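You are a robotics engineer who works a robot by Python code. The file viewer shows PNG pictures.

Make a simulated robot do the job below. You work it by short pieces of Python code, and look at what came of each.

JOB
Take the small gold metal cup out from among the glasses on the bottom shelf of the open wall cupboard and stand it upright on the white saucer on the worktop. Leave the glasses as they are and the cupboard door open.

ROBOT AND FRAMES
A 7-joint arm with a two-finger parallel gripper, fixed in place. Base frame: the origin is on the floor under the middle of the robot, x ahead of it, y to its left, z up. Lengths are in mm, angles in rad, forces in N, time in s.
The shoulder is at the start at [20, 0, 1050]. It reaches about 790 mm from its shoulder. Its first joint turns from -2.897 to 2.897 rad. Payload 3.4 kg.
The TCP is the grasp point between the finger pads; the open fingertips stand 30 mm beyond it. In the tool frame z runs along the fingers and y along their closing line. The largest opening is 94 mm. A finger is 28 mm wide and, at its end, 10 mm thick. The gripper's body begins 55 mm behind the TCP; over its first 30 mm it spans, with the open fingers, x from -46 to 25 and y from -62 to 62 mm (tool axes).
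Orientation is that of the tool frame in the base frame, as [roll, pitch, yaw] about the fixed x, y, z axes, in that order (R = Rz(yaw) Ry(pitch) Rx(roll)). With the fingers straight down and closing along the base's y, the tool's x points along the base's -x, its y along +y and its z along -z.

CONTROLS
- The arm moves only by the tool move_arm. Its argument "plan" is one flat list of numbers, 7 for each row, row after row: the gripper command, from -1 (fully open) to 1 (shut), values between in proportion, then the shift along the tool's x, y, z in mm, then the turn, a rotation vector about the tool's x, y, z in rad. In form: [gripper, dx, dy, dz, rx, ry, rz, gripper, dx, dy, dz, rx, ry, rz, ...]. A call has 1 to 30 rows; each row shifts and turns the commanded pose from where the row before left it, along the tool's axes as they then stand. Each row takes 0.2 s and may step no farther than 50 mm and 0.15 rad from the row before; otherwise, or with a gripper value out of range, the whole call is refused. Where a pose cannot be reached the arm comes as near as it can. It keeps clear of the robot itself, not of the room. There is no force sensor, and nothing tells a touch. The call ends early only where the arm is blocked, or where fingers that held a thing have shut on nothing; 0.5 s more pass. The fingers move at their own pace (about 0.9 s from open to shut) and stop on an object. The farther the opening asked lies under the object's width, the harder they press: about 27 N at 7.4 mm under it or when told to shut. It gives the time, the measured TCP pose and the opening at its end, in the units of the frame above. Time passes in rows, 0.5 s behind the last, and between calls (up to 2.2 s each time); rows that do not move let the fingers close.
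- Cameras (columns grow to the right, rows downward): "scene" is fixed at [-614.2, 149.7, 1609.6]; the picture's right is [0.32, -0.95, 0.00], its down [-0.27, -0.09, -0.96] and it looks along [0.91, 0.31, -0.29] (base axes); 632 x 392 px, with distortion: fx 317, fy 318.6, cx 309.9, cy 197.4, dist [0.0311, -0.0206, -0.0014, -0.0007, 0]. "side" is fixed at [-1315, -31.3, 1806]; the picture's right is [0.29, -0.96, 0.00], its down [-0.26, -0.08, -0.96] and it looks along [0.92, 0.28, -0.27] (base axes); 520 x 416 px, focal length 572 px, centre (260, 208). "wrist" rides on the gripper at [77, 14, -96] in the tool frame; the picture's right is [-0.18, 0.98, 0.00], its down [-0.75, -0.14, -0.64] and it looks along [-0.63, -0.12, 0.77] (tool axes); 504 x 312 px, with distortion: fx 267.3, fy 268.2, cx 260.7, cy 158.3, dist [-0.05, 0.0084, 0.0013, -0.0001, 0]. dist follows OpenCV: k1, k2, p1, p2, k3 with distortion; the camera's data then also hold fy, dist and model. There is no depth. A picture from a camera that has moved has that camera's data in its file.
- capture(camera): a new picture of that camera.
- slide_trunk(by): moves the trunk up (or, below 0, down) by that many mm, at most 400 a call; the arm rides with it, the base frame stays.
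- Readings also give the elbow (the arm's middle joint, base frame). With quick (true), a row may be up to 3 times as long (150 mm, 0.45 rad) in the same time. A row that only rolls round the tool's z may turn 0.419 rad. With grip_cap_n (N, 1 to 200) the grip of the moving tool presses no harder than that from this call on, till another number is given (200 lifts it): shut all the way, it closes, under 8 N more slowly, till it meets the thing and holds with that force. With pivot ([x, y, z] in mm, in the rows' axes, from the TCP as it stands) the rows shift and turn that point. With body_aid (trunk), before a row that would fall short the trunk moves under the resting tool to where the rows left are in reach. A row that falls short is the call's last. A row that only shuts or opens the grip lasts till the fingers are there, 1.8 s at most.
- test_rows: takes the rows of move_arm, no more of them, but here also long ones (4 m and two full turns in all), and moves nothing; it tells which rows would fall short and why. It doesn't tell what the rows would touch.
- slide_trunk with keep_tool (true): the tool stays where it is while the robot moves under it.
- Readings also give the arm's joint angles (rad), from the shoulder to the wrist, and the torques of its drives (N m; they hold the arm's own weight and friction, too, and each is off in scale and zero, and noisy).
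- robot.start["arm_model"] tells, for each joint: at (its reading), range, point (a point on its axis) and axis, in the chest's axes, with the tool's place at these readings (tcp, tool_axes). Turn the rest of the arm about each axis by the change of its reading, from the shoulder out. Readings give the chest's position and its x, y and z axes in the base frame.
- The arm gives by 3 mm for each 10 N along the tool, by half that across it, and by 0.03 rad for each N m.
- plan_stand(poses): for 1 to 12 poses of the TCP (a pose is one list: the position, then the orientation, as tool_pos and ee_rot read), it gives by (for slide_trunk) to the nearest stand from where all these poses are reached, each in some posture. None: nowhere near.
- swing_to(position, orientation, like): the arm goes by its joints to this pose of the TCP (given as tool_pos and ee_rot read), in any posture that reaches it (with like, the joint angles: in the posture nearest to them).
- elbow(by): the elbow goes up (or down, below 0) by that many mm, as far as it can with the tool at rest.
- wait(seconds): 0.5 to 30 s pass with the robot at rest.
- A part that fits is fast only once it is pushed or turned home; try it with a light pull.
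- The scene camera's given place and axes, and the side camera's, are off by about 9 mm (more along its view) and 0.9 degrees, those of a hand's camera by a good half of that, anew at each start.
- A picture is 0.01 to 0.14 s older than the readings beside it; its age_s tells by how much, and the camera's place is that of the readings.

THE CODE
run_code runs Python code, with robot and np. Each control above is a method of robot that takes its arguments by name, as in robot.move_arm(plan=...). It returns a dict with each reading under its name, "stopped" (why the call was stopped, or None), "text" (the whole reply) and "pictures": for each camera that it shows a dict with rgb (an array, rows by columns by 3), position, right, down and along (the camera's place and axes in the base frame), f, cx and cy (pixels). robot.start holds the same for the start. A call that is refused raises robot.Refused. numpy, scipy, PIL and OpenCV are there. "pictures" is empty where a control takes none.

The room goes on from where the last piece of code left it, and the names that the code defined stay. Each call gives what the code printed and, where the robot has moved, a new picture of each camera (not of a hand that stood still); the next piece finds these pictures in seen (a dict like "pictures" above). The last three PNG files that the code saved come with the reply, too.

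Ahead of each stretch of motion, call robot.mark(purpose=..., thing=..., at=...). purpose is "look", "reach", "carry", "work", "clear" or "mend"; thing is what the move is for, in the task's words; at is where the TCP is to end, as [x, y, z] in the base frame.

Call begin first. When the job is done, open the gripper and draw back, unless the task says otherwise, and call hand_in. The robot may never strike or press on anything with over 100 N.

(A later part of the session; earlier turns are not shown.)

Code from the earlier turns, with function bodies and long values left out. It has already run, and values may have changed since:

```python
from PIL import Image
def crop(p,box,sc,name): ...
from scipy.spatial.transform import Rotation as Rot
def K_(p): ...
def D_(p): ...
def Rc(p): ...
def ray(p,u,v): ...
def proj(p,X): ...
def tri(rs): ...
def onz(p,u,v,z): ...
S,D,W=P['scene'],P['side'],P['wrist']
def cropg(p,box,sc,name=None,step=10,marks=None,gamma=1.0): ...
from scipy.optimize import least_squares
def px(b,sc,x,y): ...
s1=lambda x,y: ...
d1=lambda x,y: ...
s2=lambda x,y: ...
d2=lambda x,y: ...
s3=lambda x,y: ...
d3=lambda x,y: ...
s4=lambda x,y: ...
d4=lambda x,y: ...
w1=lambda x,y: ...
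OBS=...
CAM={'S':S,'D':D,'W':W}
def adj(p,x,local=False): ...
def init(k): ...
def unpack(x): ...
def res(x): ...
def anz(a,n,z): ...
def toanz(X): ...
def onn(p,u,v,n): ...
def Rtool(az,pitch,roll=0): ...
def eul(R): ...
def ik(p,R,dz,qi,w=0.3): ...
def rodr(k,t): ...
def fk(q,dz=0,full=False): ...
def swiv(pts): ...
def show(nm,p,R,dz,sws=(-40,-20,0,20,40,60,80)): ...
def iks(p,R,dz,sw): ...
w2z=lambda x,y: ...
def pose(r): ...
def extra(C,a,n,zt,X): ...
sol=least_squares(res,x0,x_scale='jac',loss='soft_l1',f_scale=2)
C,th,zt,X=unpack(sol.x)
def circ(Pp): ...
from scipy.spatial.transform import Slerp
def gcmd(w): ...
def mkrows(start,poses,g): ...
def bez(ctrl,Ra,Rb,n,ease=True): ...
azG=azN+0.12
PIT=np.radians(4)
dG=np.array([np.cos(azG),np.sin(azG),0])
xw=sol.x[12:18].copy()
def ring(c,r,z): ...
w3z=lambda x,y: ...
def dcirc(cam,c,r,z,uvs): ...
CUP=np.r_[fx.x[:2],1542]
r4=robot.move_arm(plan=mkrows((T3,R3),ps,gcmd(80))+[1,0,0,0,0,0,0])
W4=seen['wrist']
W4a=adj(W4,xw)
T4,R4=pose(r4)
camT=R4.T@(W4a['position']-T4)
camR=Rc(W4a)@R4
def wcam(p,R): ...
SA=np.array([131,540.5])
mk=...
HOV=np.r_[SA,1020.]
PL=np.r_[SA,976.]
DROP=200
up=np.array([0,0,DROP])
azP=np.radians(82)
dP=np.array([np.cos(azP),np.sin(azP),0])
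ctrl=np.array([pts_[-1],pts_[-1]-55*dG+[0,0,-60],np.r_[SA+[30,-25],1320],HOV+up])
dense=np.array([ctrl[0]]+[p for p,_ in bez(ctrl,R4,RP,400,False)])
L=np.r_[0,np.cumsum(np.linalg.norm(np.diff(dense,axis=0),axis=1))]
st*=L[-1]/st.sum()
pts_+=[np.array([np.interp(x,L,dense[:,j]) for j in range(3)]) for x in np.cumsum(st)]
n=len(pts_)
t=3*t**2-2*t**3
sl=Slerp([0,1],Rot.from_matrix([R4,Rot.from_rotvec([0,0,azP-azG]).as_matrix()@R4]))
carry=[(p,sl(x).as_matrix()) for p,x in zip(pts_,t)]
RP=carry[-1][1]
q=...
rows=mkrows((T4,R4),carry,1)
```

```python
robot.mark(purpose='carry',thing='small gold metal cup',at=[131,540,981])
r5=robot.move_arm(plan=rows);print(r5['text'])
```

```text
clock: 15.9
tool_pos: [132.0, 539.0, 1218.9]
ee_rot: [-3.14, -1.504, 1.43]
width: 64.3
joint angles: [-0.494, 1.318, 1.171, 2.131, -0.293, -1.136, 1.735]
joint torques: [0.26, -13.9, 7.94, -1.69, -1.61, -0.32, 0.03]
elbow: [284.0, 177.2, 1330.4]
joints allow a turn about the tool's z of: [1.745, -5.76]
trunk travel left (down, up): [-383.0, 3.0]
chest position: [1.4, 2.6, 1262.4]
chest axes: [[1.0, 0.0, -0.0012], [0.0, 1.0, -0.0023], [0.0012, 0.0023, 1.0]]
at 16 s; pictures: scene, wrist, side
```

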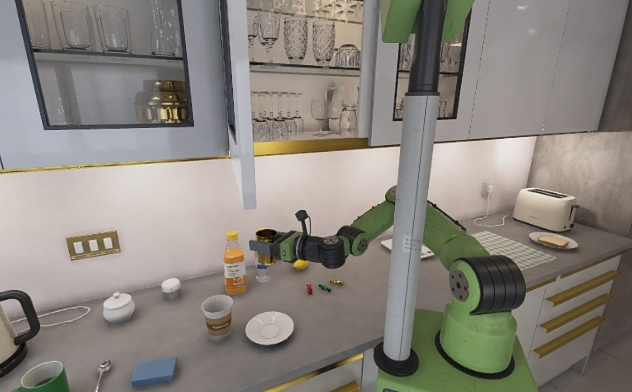

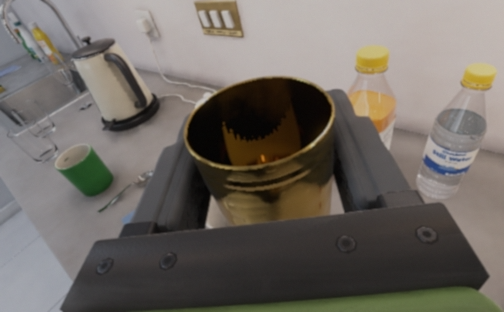

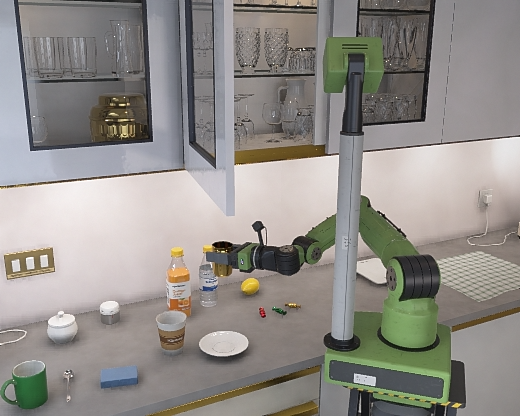

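```python
W5,S5,D5=seen['wrist'],seen['scene'],seen['side']
r6=robot.slide_trunk(by=-DROP);print(r6['text'])
```

```text
clock: 19.0
tool_pos: [131.4, 538.9, 1021.0]
ee_rot: [3.136, -1.505, 1.436]
width: 64.3
joint angles: [-0.492, 1.321, 1.175, 2.129, -0.29, -1.134, 1.733]
joint torques: [-0.17, -13.89, 7.92, -2.4, -1.62, -0.18, 0.02]
elbow: [285.9, 175.7, 1133.8]
trunk travel left (down, up): [-183.0, 203.0]
chest position: [1.5, 3.1, 1063.6]
chest axes: [[1.0, 0.0, -0.001], [0.0, 1.0, -0.0021], [0.001, 0.0021, 1.0]]
at 19 s; pictures: scene, wrist, side
```

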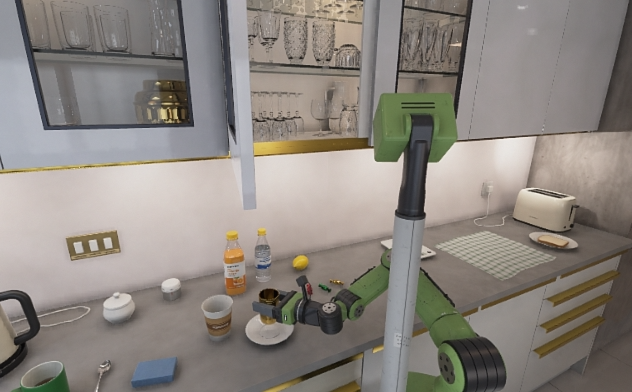

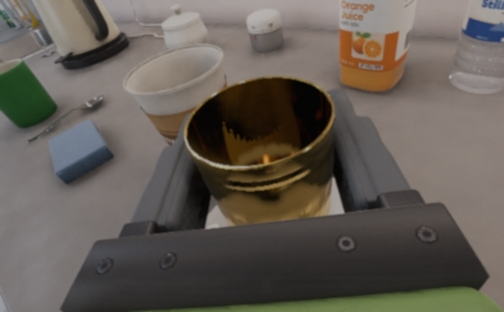

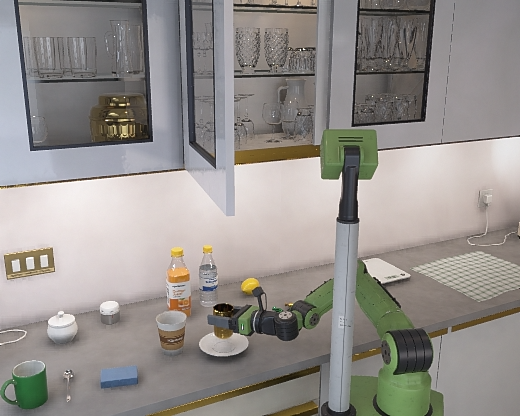

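```python
W6,S6,D6=seen['wrist'],seen['scene'],seen['side'];T6,R6=pose(r6);T5,R5=pose(r5)
cupT_t=R4.T@(np.r_[CUP[:2],1569.4]-T4);cupB_t=R4.T@(np.r_[CUP[:2],1478]-T4);print(cupT_t,cupB_t)
ct=T6+R6@cupT_t;cb=T6+R6@cupB_t
M=np.r_[ring(ct,31,ct[2]),ring(cb,24,cb[2]),ring(SA,75,928)]
a=cropg(S6,(90,270,330,392),6,None,10,proj(C['S'],M));b=cropg(D6,(50,285,290,410),6,None,10,proj(C['D'],M))
im=Image.new('RGB',(a.width,a.height+b.height));im.paste(a,(0,0));im.paste(b,(0,a.height));im.save('a.png')
cropg(W6,(0,0,504,312),3,'b.png',20,proj(adj(W6,xw),ring(SA,75,928)))
cropg(W5,(0,0,504,312),3,'c.png',20)
```

```text
[24.521  0.956 -1.921] [-66.656   0.481   4.436]
at 19 s; pictures: a.png, b.png, c.png
```

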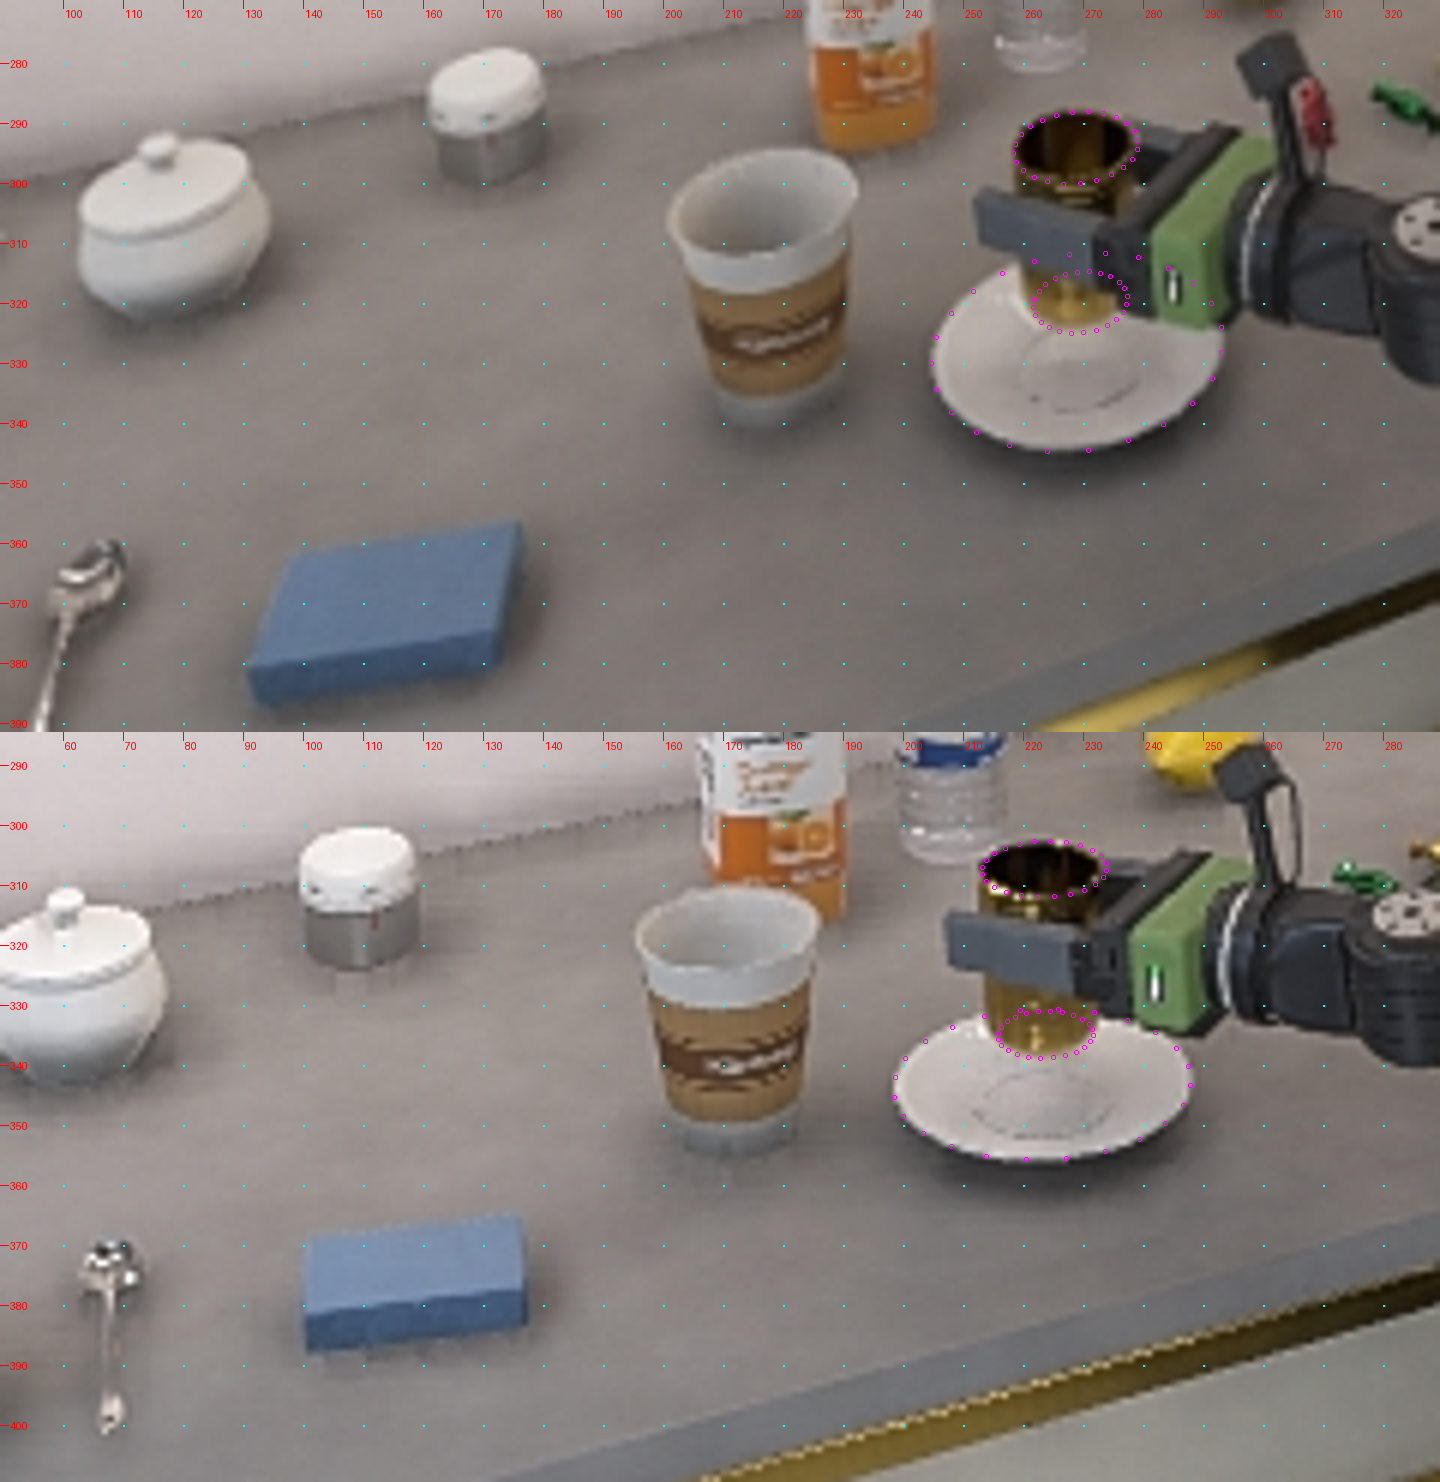

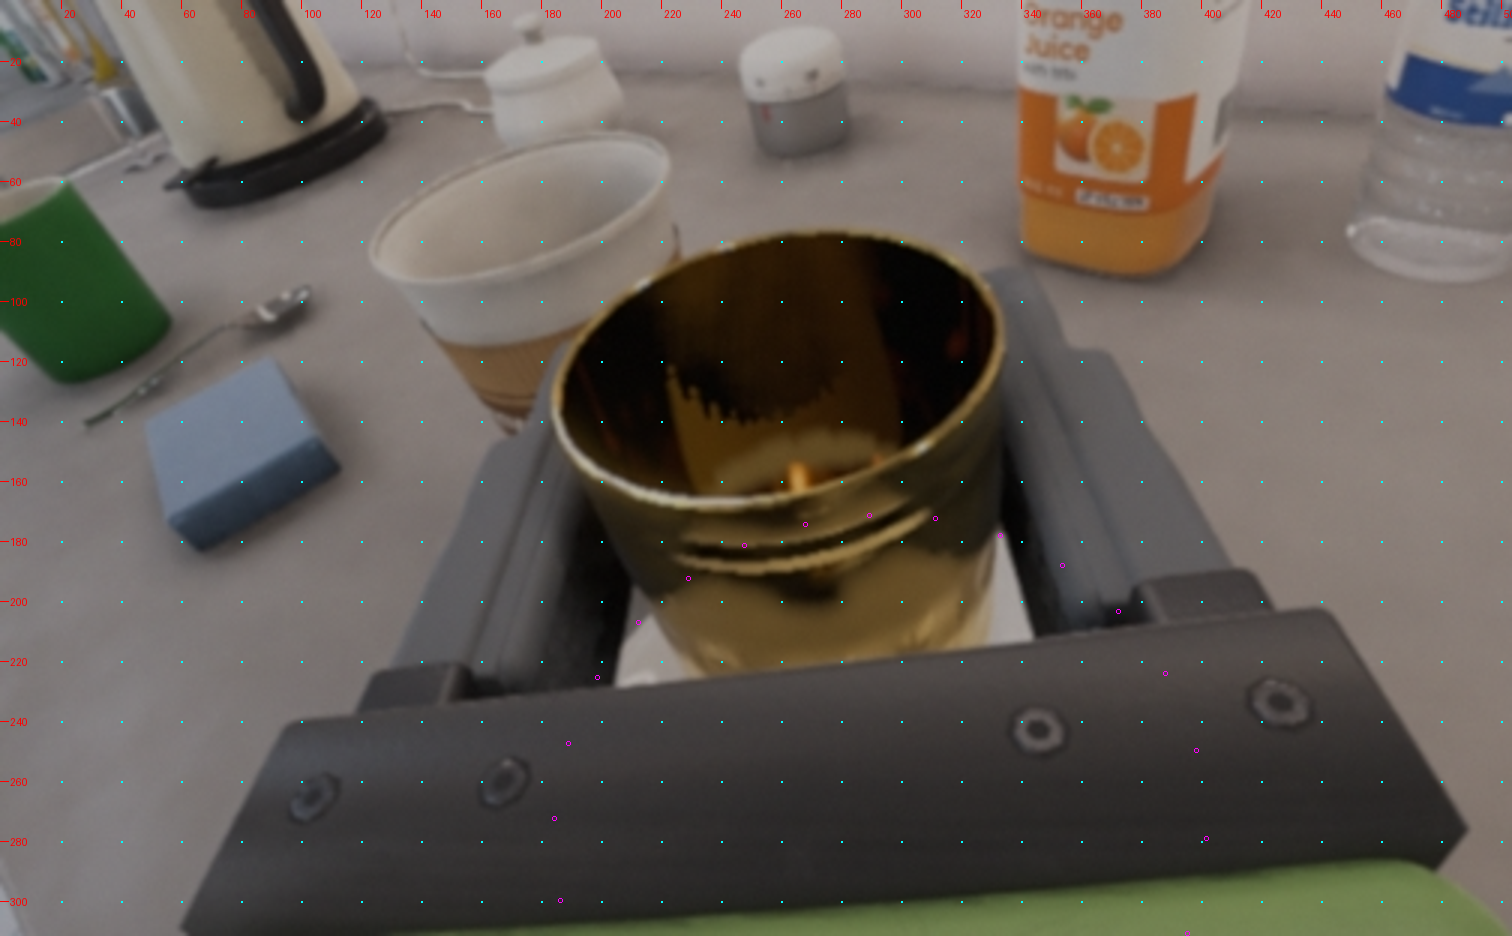

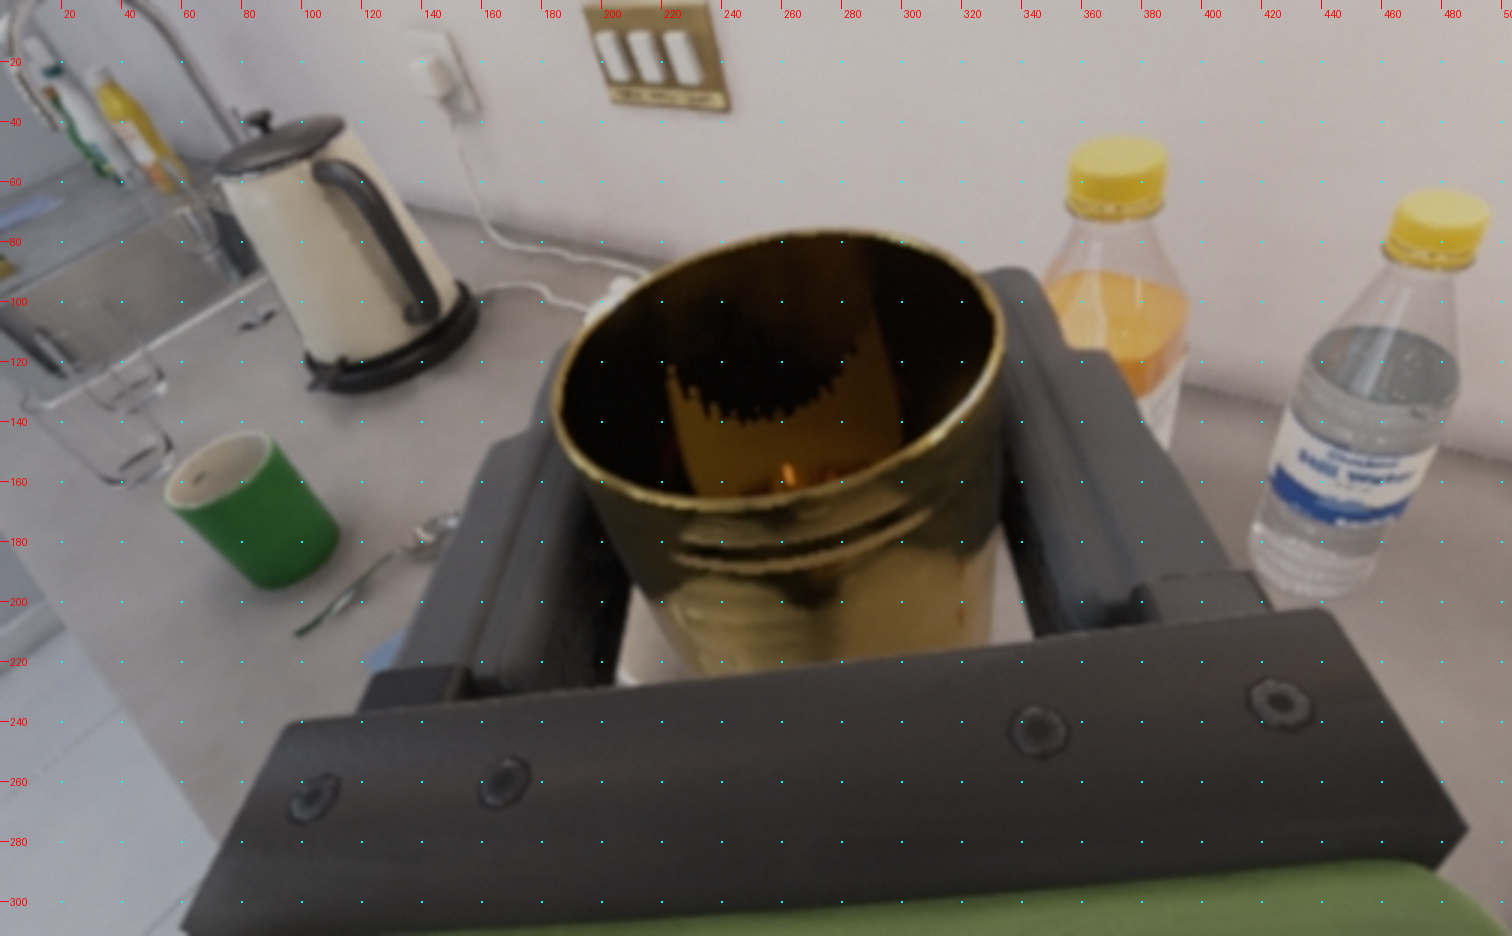

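```python
s6=lambda x,y:px((90,270),6,x,y);d6=lambda x,y:px((50,285),6,x,y-732)
CAM['W5']=W5;CAM['W6']=W6
OBS['sp1']={'S':s6(293,553),'D':d6(306,1237),'W6':w1(271,358)}
OBS['sp2']={'S':s6(521,520),'D':d6(521,1215),'W6':w1(315,431)}
OBS['sp3']={'S':s6(499,629),'D':d6(526,1287),'W6':w1(168,517)}
OBS['sp4']={'S':s6(247,667),'D':d6(303,1314),'W6':w1(144,425)}
OBS['sp3b']={'S':s6(501,667),'D':d6(528,1324),'W6':w1(201,552)}
OBS['spoon']={'D':d6(106,1433),'W6':w1(85,426),'W5':w1(296,634)}
OBS['knob']={'S':s6(158,148),'D':d6(66,903),'W6':w1(531,25)}
OBS['pcup']['W6']=w1(518,204)
OBS['swBR']['W5']=w1(733,114);OBS['swBL']['W5']=w1(612,103)
OBS['oj']['W5']=w1(1117,168);OBS['wat']['W5']=w1(1438,220)
OBS['held']={'S':s6(1076,147),'D':d6(1043,868)}
ex0=extra
srW=[w1(652,613),w1(620,650)]
srS=[s4(*p) for p in[(332,660),(360,603),(420,561),(500,546),(590,575),(625,635),(590,700),(520,741),(450,751),(365,721)]]
srD=[d4(*p) for p in[(353,683),(400,629),(510,602),(610,627),(653,680),(610,735),(500,760),(395,738)]]
def extra(C,a,n,zt,X):
    r=ex0(C,a,n,zt,X)
    r+=list((X['held']-ct)/1.2)+[(X['sp3b'][2]-zt)/1.0,(X['spoon'][2]-zt-2)/1.5]
    rr=np.array([np.linalg.norm((onz(C[c],*uv,X['saucer'][2])-X['saucer'])[:2]) for c,l in(('W6',srW),('S',srS),('D',srD)) for uv in l])
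    r+=list((rr[:2]-rr[2:].mean())/1.5)
    return r
Xold=X;names=list(OBS)
x0=np.r_[sol.x[:20],np.concatenate([Xold[k] if k in Xold else init(k) for k in names])]
sol=least_squares(res,x0,x_scale='jac',loss='soft_l1',f_scale=2)
C,th,zt,X=unpack(sol.x)
sd=np.sqrt(np.diag(np.linalg.inv(sol.jac.T@sol.jac)))
print(sol.cost,len(sol.fun)-len(x0),sol.x[:18].reshape(3,6),th,zt,sd[18:20],sol.fun[-7:])
for i,k in enumerate(names):
    if k in('saucer','well','held','sp3b','spoon','pcup','div','cupT'): print(k,X[k].round(1),sd[20+3*i:23+3*i].round(1))
print(ct,cb,circ([onz(C['S'],*uv,X['saucer'][2]) for uv in srS])[:2])
```

```text
29.039892886742948 130 [[-1.241  4.436 -0.44   0.003  0.005  0.006]
 [-1.9   -2.166  4.211  0.01   0.01   0.007]
 [-1.458 -1.369 -0.919  0.001  0.001 -0.003]] -0.7928324719124857 908.851991838117 [0.006 1.534] [ 0.117  0.101  0.319  0.659 -0.84  -0.218 -0.069]
div [ 529.9  370.3 1479.6] [4.  1.8 2.1]
cupT [ 441.1  524.4 1569.4] [2.2 2.1 1.3]
saucer [133.1 540.9 926.6] [1.7 1.9 1.7]
well [132.6 541.2 914.8] [2.3 1.8 2.2]
pcup [  71.6  682.  1019.3] [1.1 1.7 1.3]
sp3b [-112.8  696.7  909.5] [1.5 1.7 1.4]
spoon [-239.   831.1  909.6] [1.9 2.1 1.5]
held [ 132.4  538.6 1046. ] [1.1 1.  1. ]
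[ 132.295  538.466 1045.595] [131.906 538.872 954.196] (array([136.083, 542.226]), np.float64(76.22566286029755))
at 19 s; pictures: none, as the robot has not moved
```

```python
dlt=np.array([133.5-cb[0],541.3-cb[1],-41.5]);PL=T6+dlt
robot.mark(purpose='carry',thing='small gold metal cup',at=[round(float(v)) for v in PL])
fr=[.15,.42,.66,.82,.91,.96,1.0]
ps=[(T6+np.r_[dlt[:2]*min(1,f*1.5),dlt[2]*f],R6) for f in fr]
r7=robot.move_arm(plan=mkrows((T6,R6),ps,1));print(r7['text'],PL)
```

```text
clock: 20.6
tool_pos: [132.9, 540.2, 981.9]
ee_rot: [3.101, -1.511, 1.474]
width: 64.3
joint angles: [-0.532, 1.463, 1.026, 2.08, -0.714, -1.098, 1.337]
joint torques: [-0.08, -10.53, 3.57, -0.71, -0.04, -0.01, 0.16]
elbow: [281.1, 187.8, 1081.9]
joints allow a turn about the tool's z of: [2.094, -5.411]
trunk travel left (down, up): [-183.0, 203.0]
chest position: [0.8, 1.4, 1063.9]
chest axes: [[1.0, 0.0, -0.0008], [0.0, 1.0, -0.0011], [0.0008, 0.0011, 1.0]] [132.994 541.328 979.5  ]
at 21 s; pictures: scene, wrist, side
```

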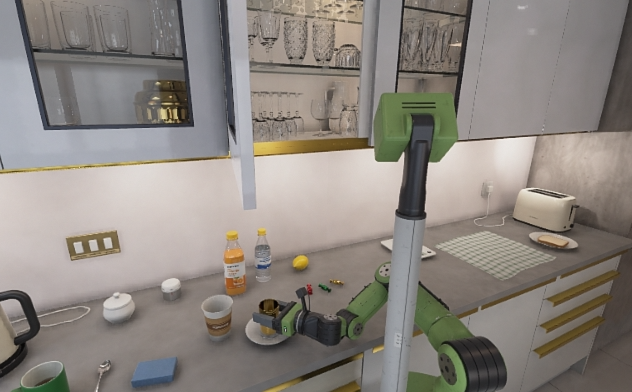

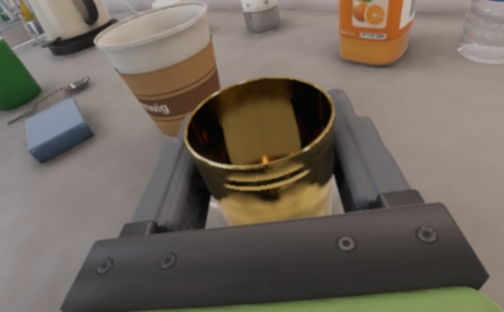

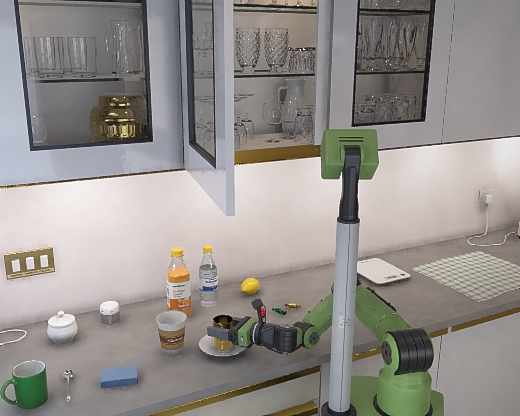

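```python
T7,R7=pose(r7)
a=cropg(seen['scene'],(230,280,350,360),9,None,10);b=cropg(seen['side'],(185,290,305,370),9,None,10)
im=Image.new('RGB',(a.width,a.height+b.height));im.paste(a,(0,0));im.paste(b,(0,a.height));im.save('a.png')
END=T7-105*dP+[12,0,110]
ps=bez([T7,T7-85*dP+[0,0,35],END],R7,R7,8)
rows=[-1,0,0,0,0,0,0]+mkrows((T7,R7),ps,-1)
print(robot.test_rows(plan=rows)['text'],END)
```

```text
every row is in reach [ 130.287  436.222 1091.9  ]
at 21 s; pictures: scene, wrist, side, a.png
```

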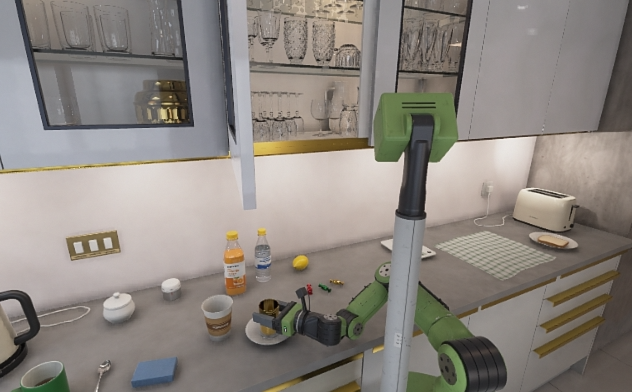

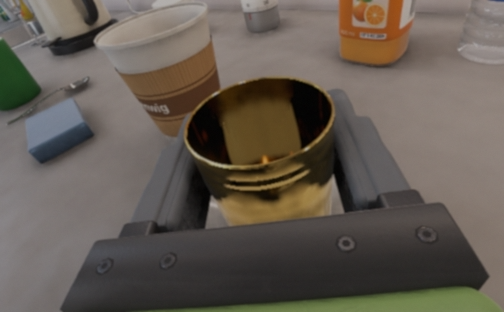

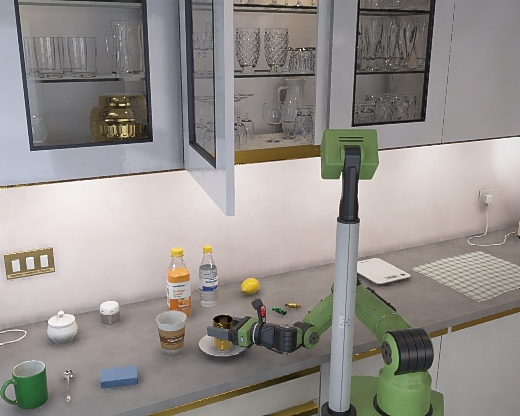

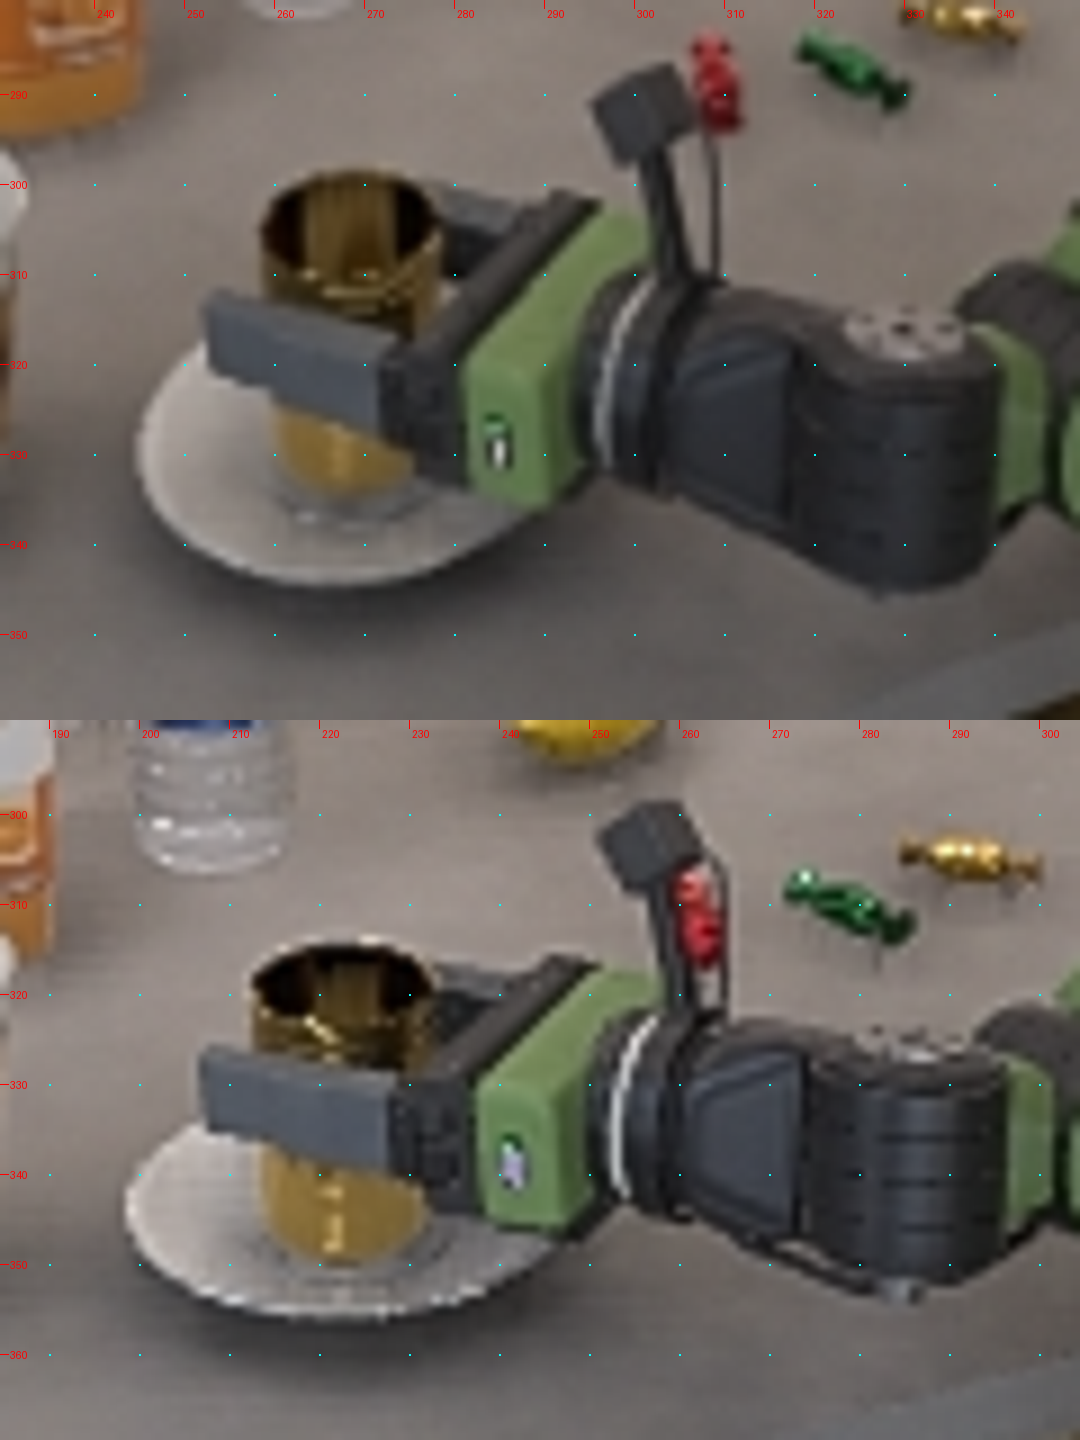

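```python
robot.mark(purpose='clear',thing='small gold metal cup',at=[round(float(v)) for v in END])
r8=robot.move_arm(plan=rows);print(r8['text'])
```

```text
clock: 24.2
tool_pos: [131.2, 439.5, 1091.8]
ee_rot: [3.053, -1.5, 1.521]
width: 93.9
joint angles: [-0.449, 1.785, 1.641, 2.559, -1.168, -1.578, 0.178]
joint torques: [0.13, -11.73, 6.41, -0.36, -0.15, 1.25, 0.01]
elbow: [286.7, 165.9, 998.0]
joints allow a turn about the tool's z of: [2.967, -3.316]
trunk travel left (down, up): [-183.0, 203.0]
chest position: [2.9, 1.9, 1062.6]
chest axes: [[1.0, 0.0, -0.001], [0.0, 1.0, -0.0018], [0.001, 0.0018, 1.0]]
at 24 s; pictures: scene, wrist, side
```

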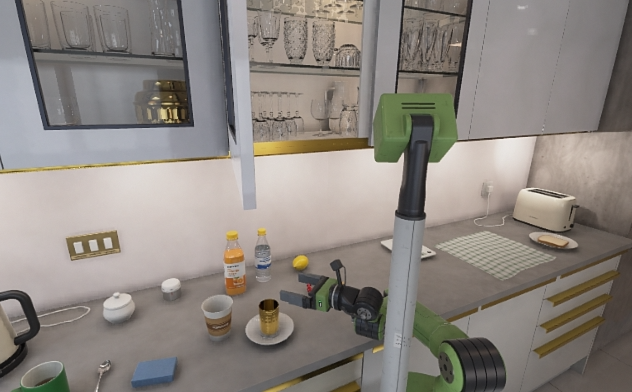

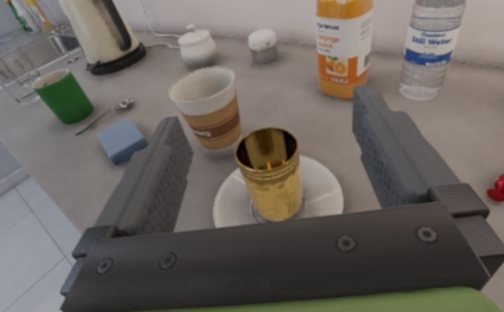

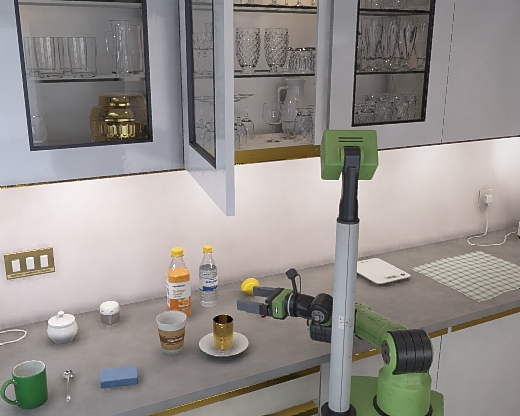

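```python
def pair(p,q,box,sc,name):
    a=cropg(p,box,sc,None,20);b=cropg(q,box,sc,None,20)
    im=Image.new('RGB',(a.width*2,a.height));im.paste(a,(0,0));im.paste(b,(a.width,0));im.save(name)
pair(S,seen['scene'],(220,50,370,215),5,'a.png')
pair(D,seen['side'],(140,60,330,370),4,'b.png')
W8=adj(seen['wrist'],sol.x[12:18])
cropg(seen['wrist'],(180,100,380,250),6,'c.png',20,proj(W8,np.r_[ring([133.5,540.5],30.5,1006),ring([133.5,541],75.5,926.6)]))
```

```text
at 24 s; pictures: a.png, b.png, c.png
```

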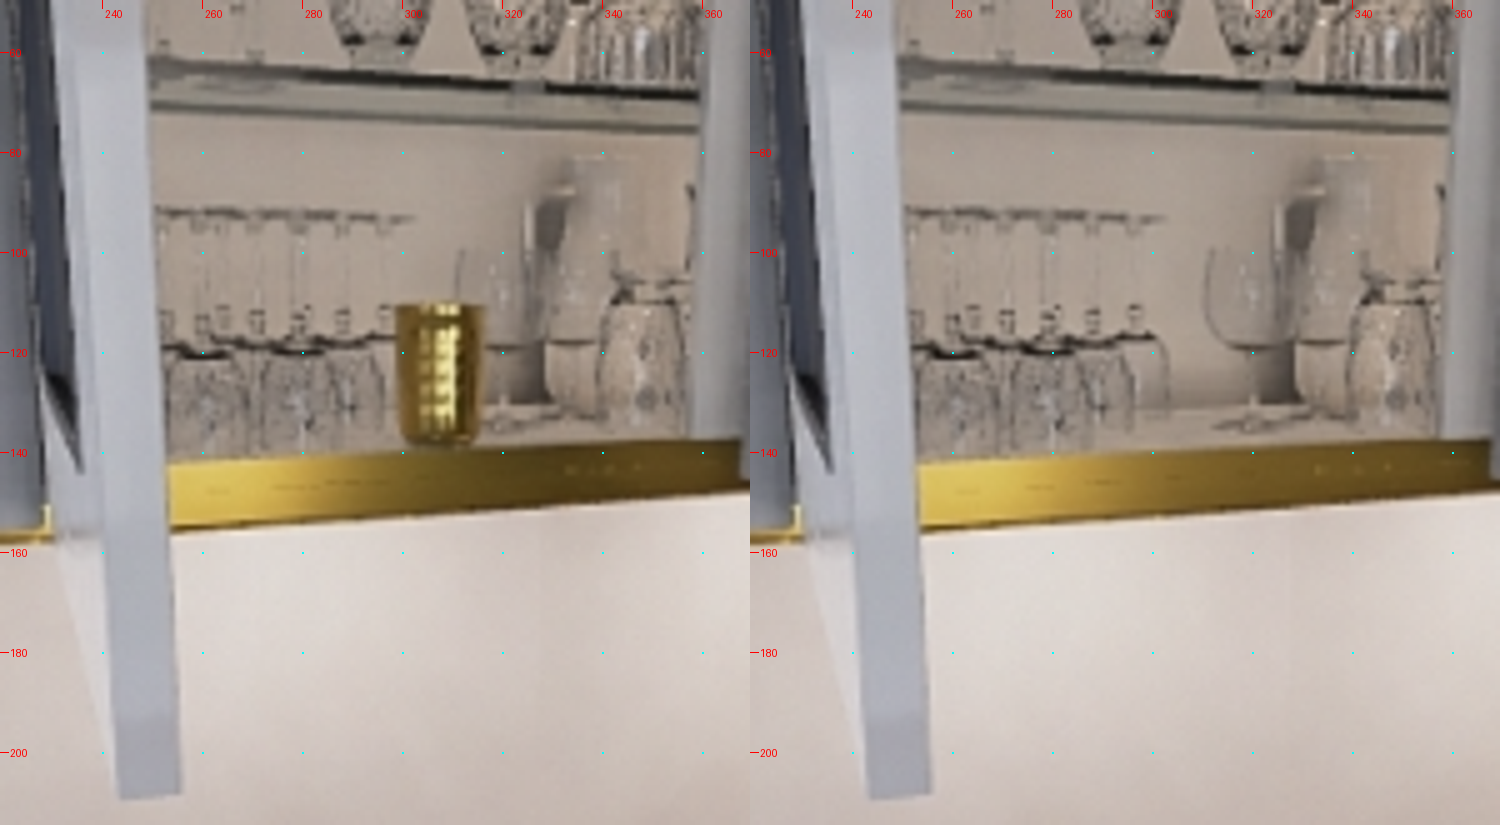

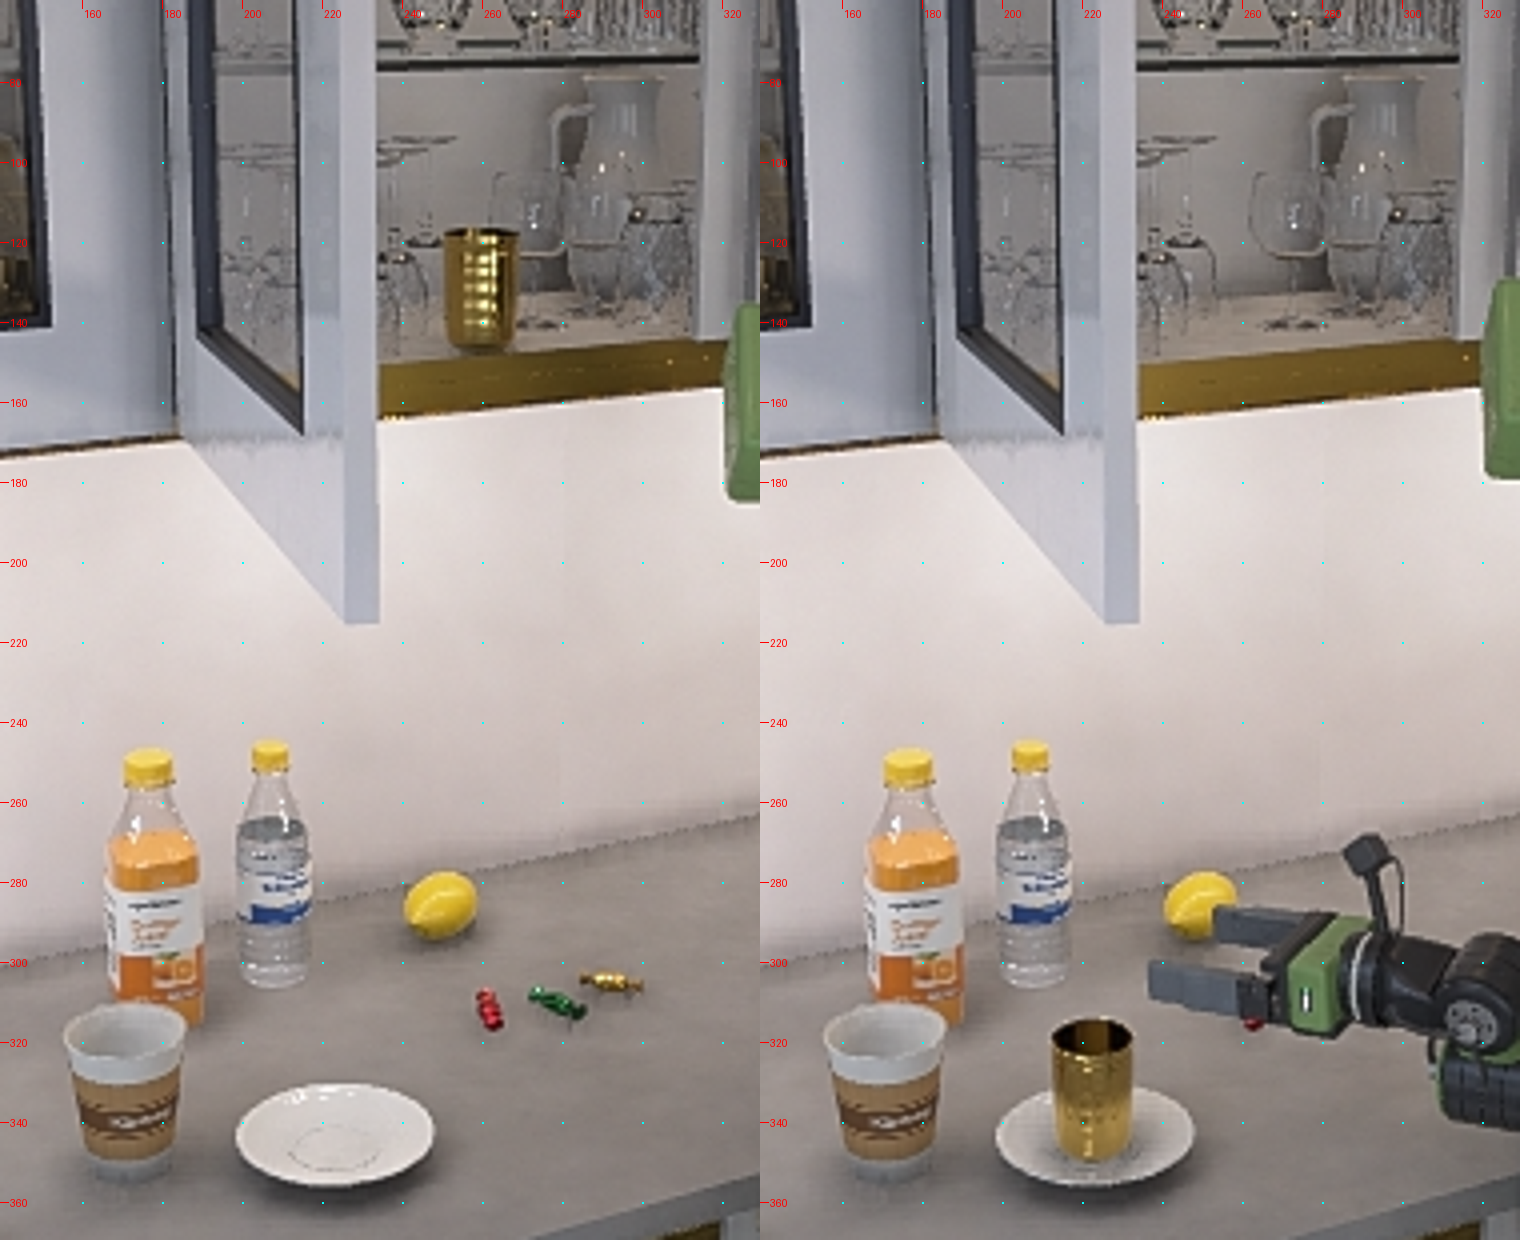

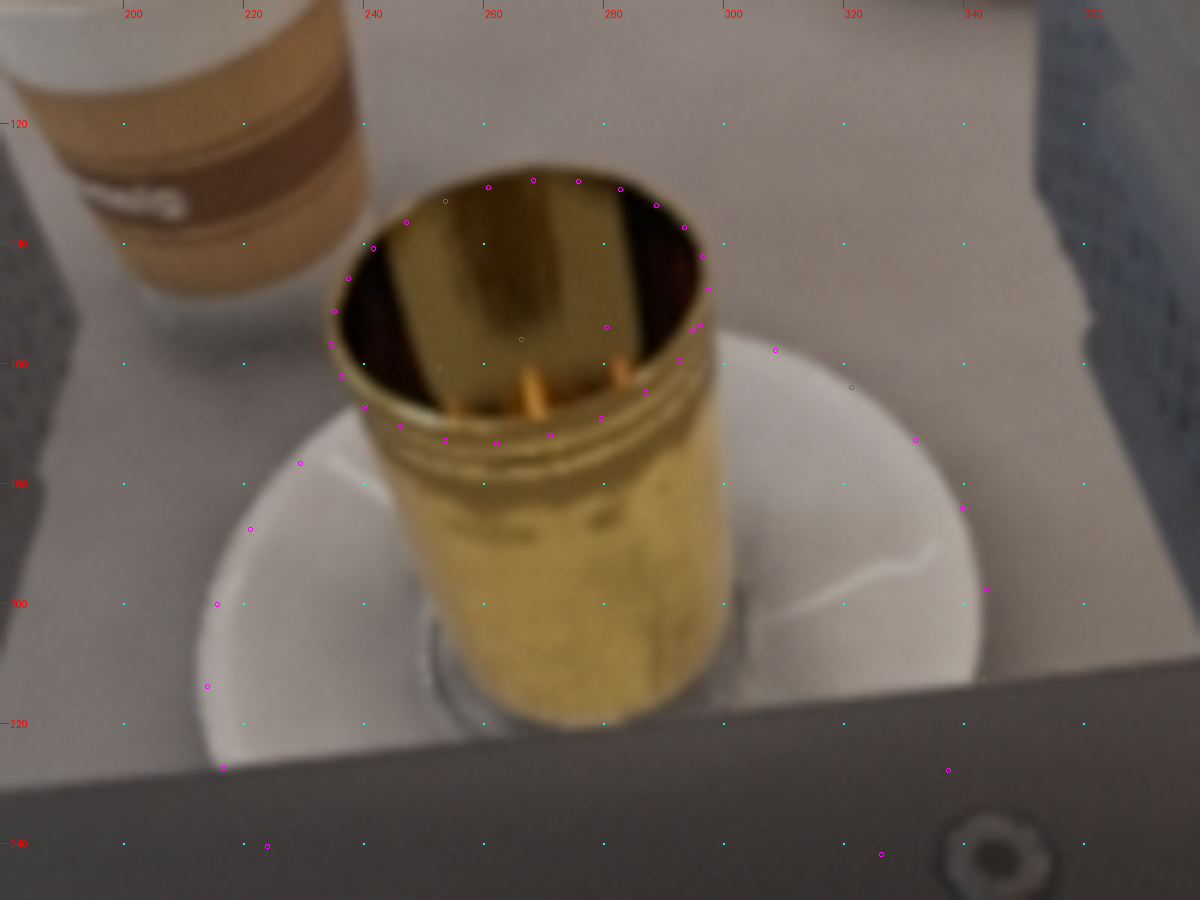

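Request:
hand_in()

```text
Handed in.
```

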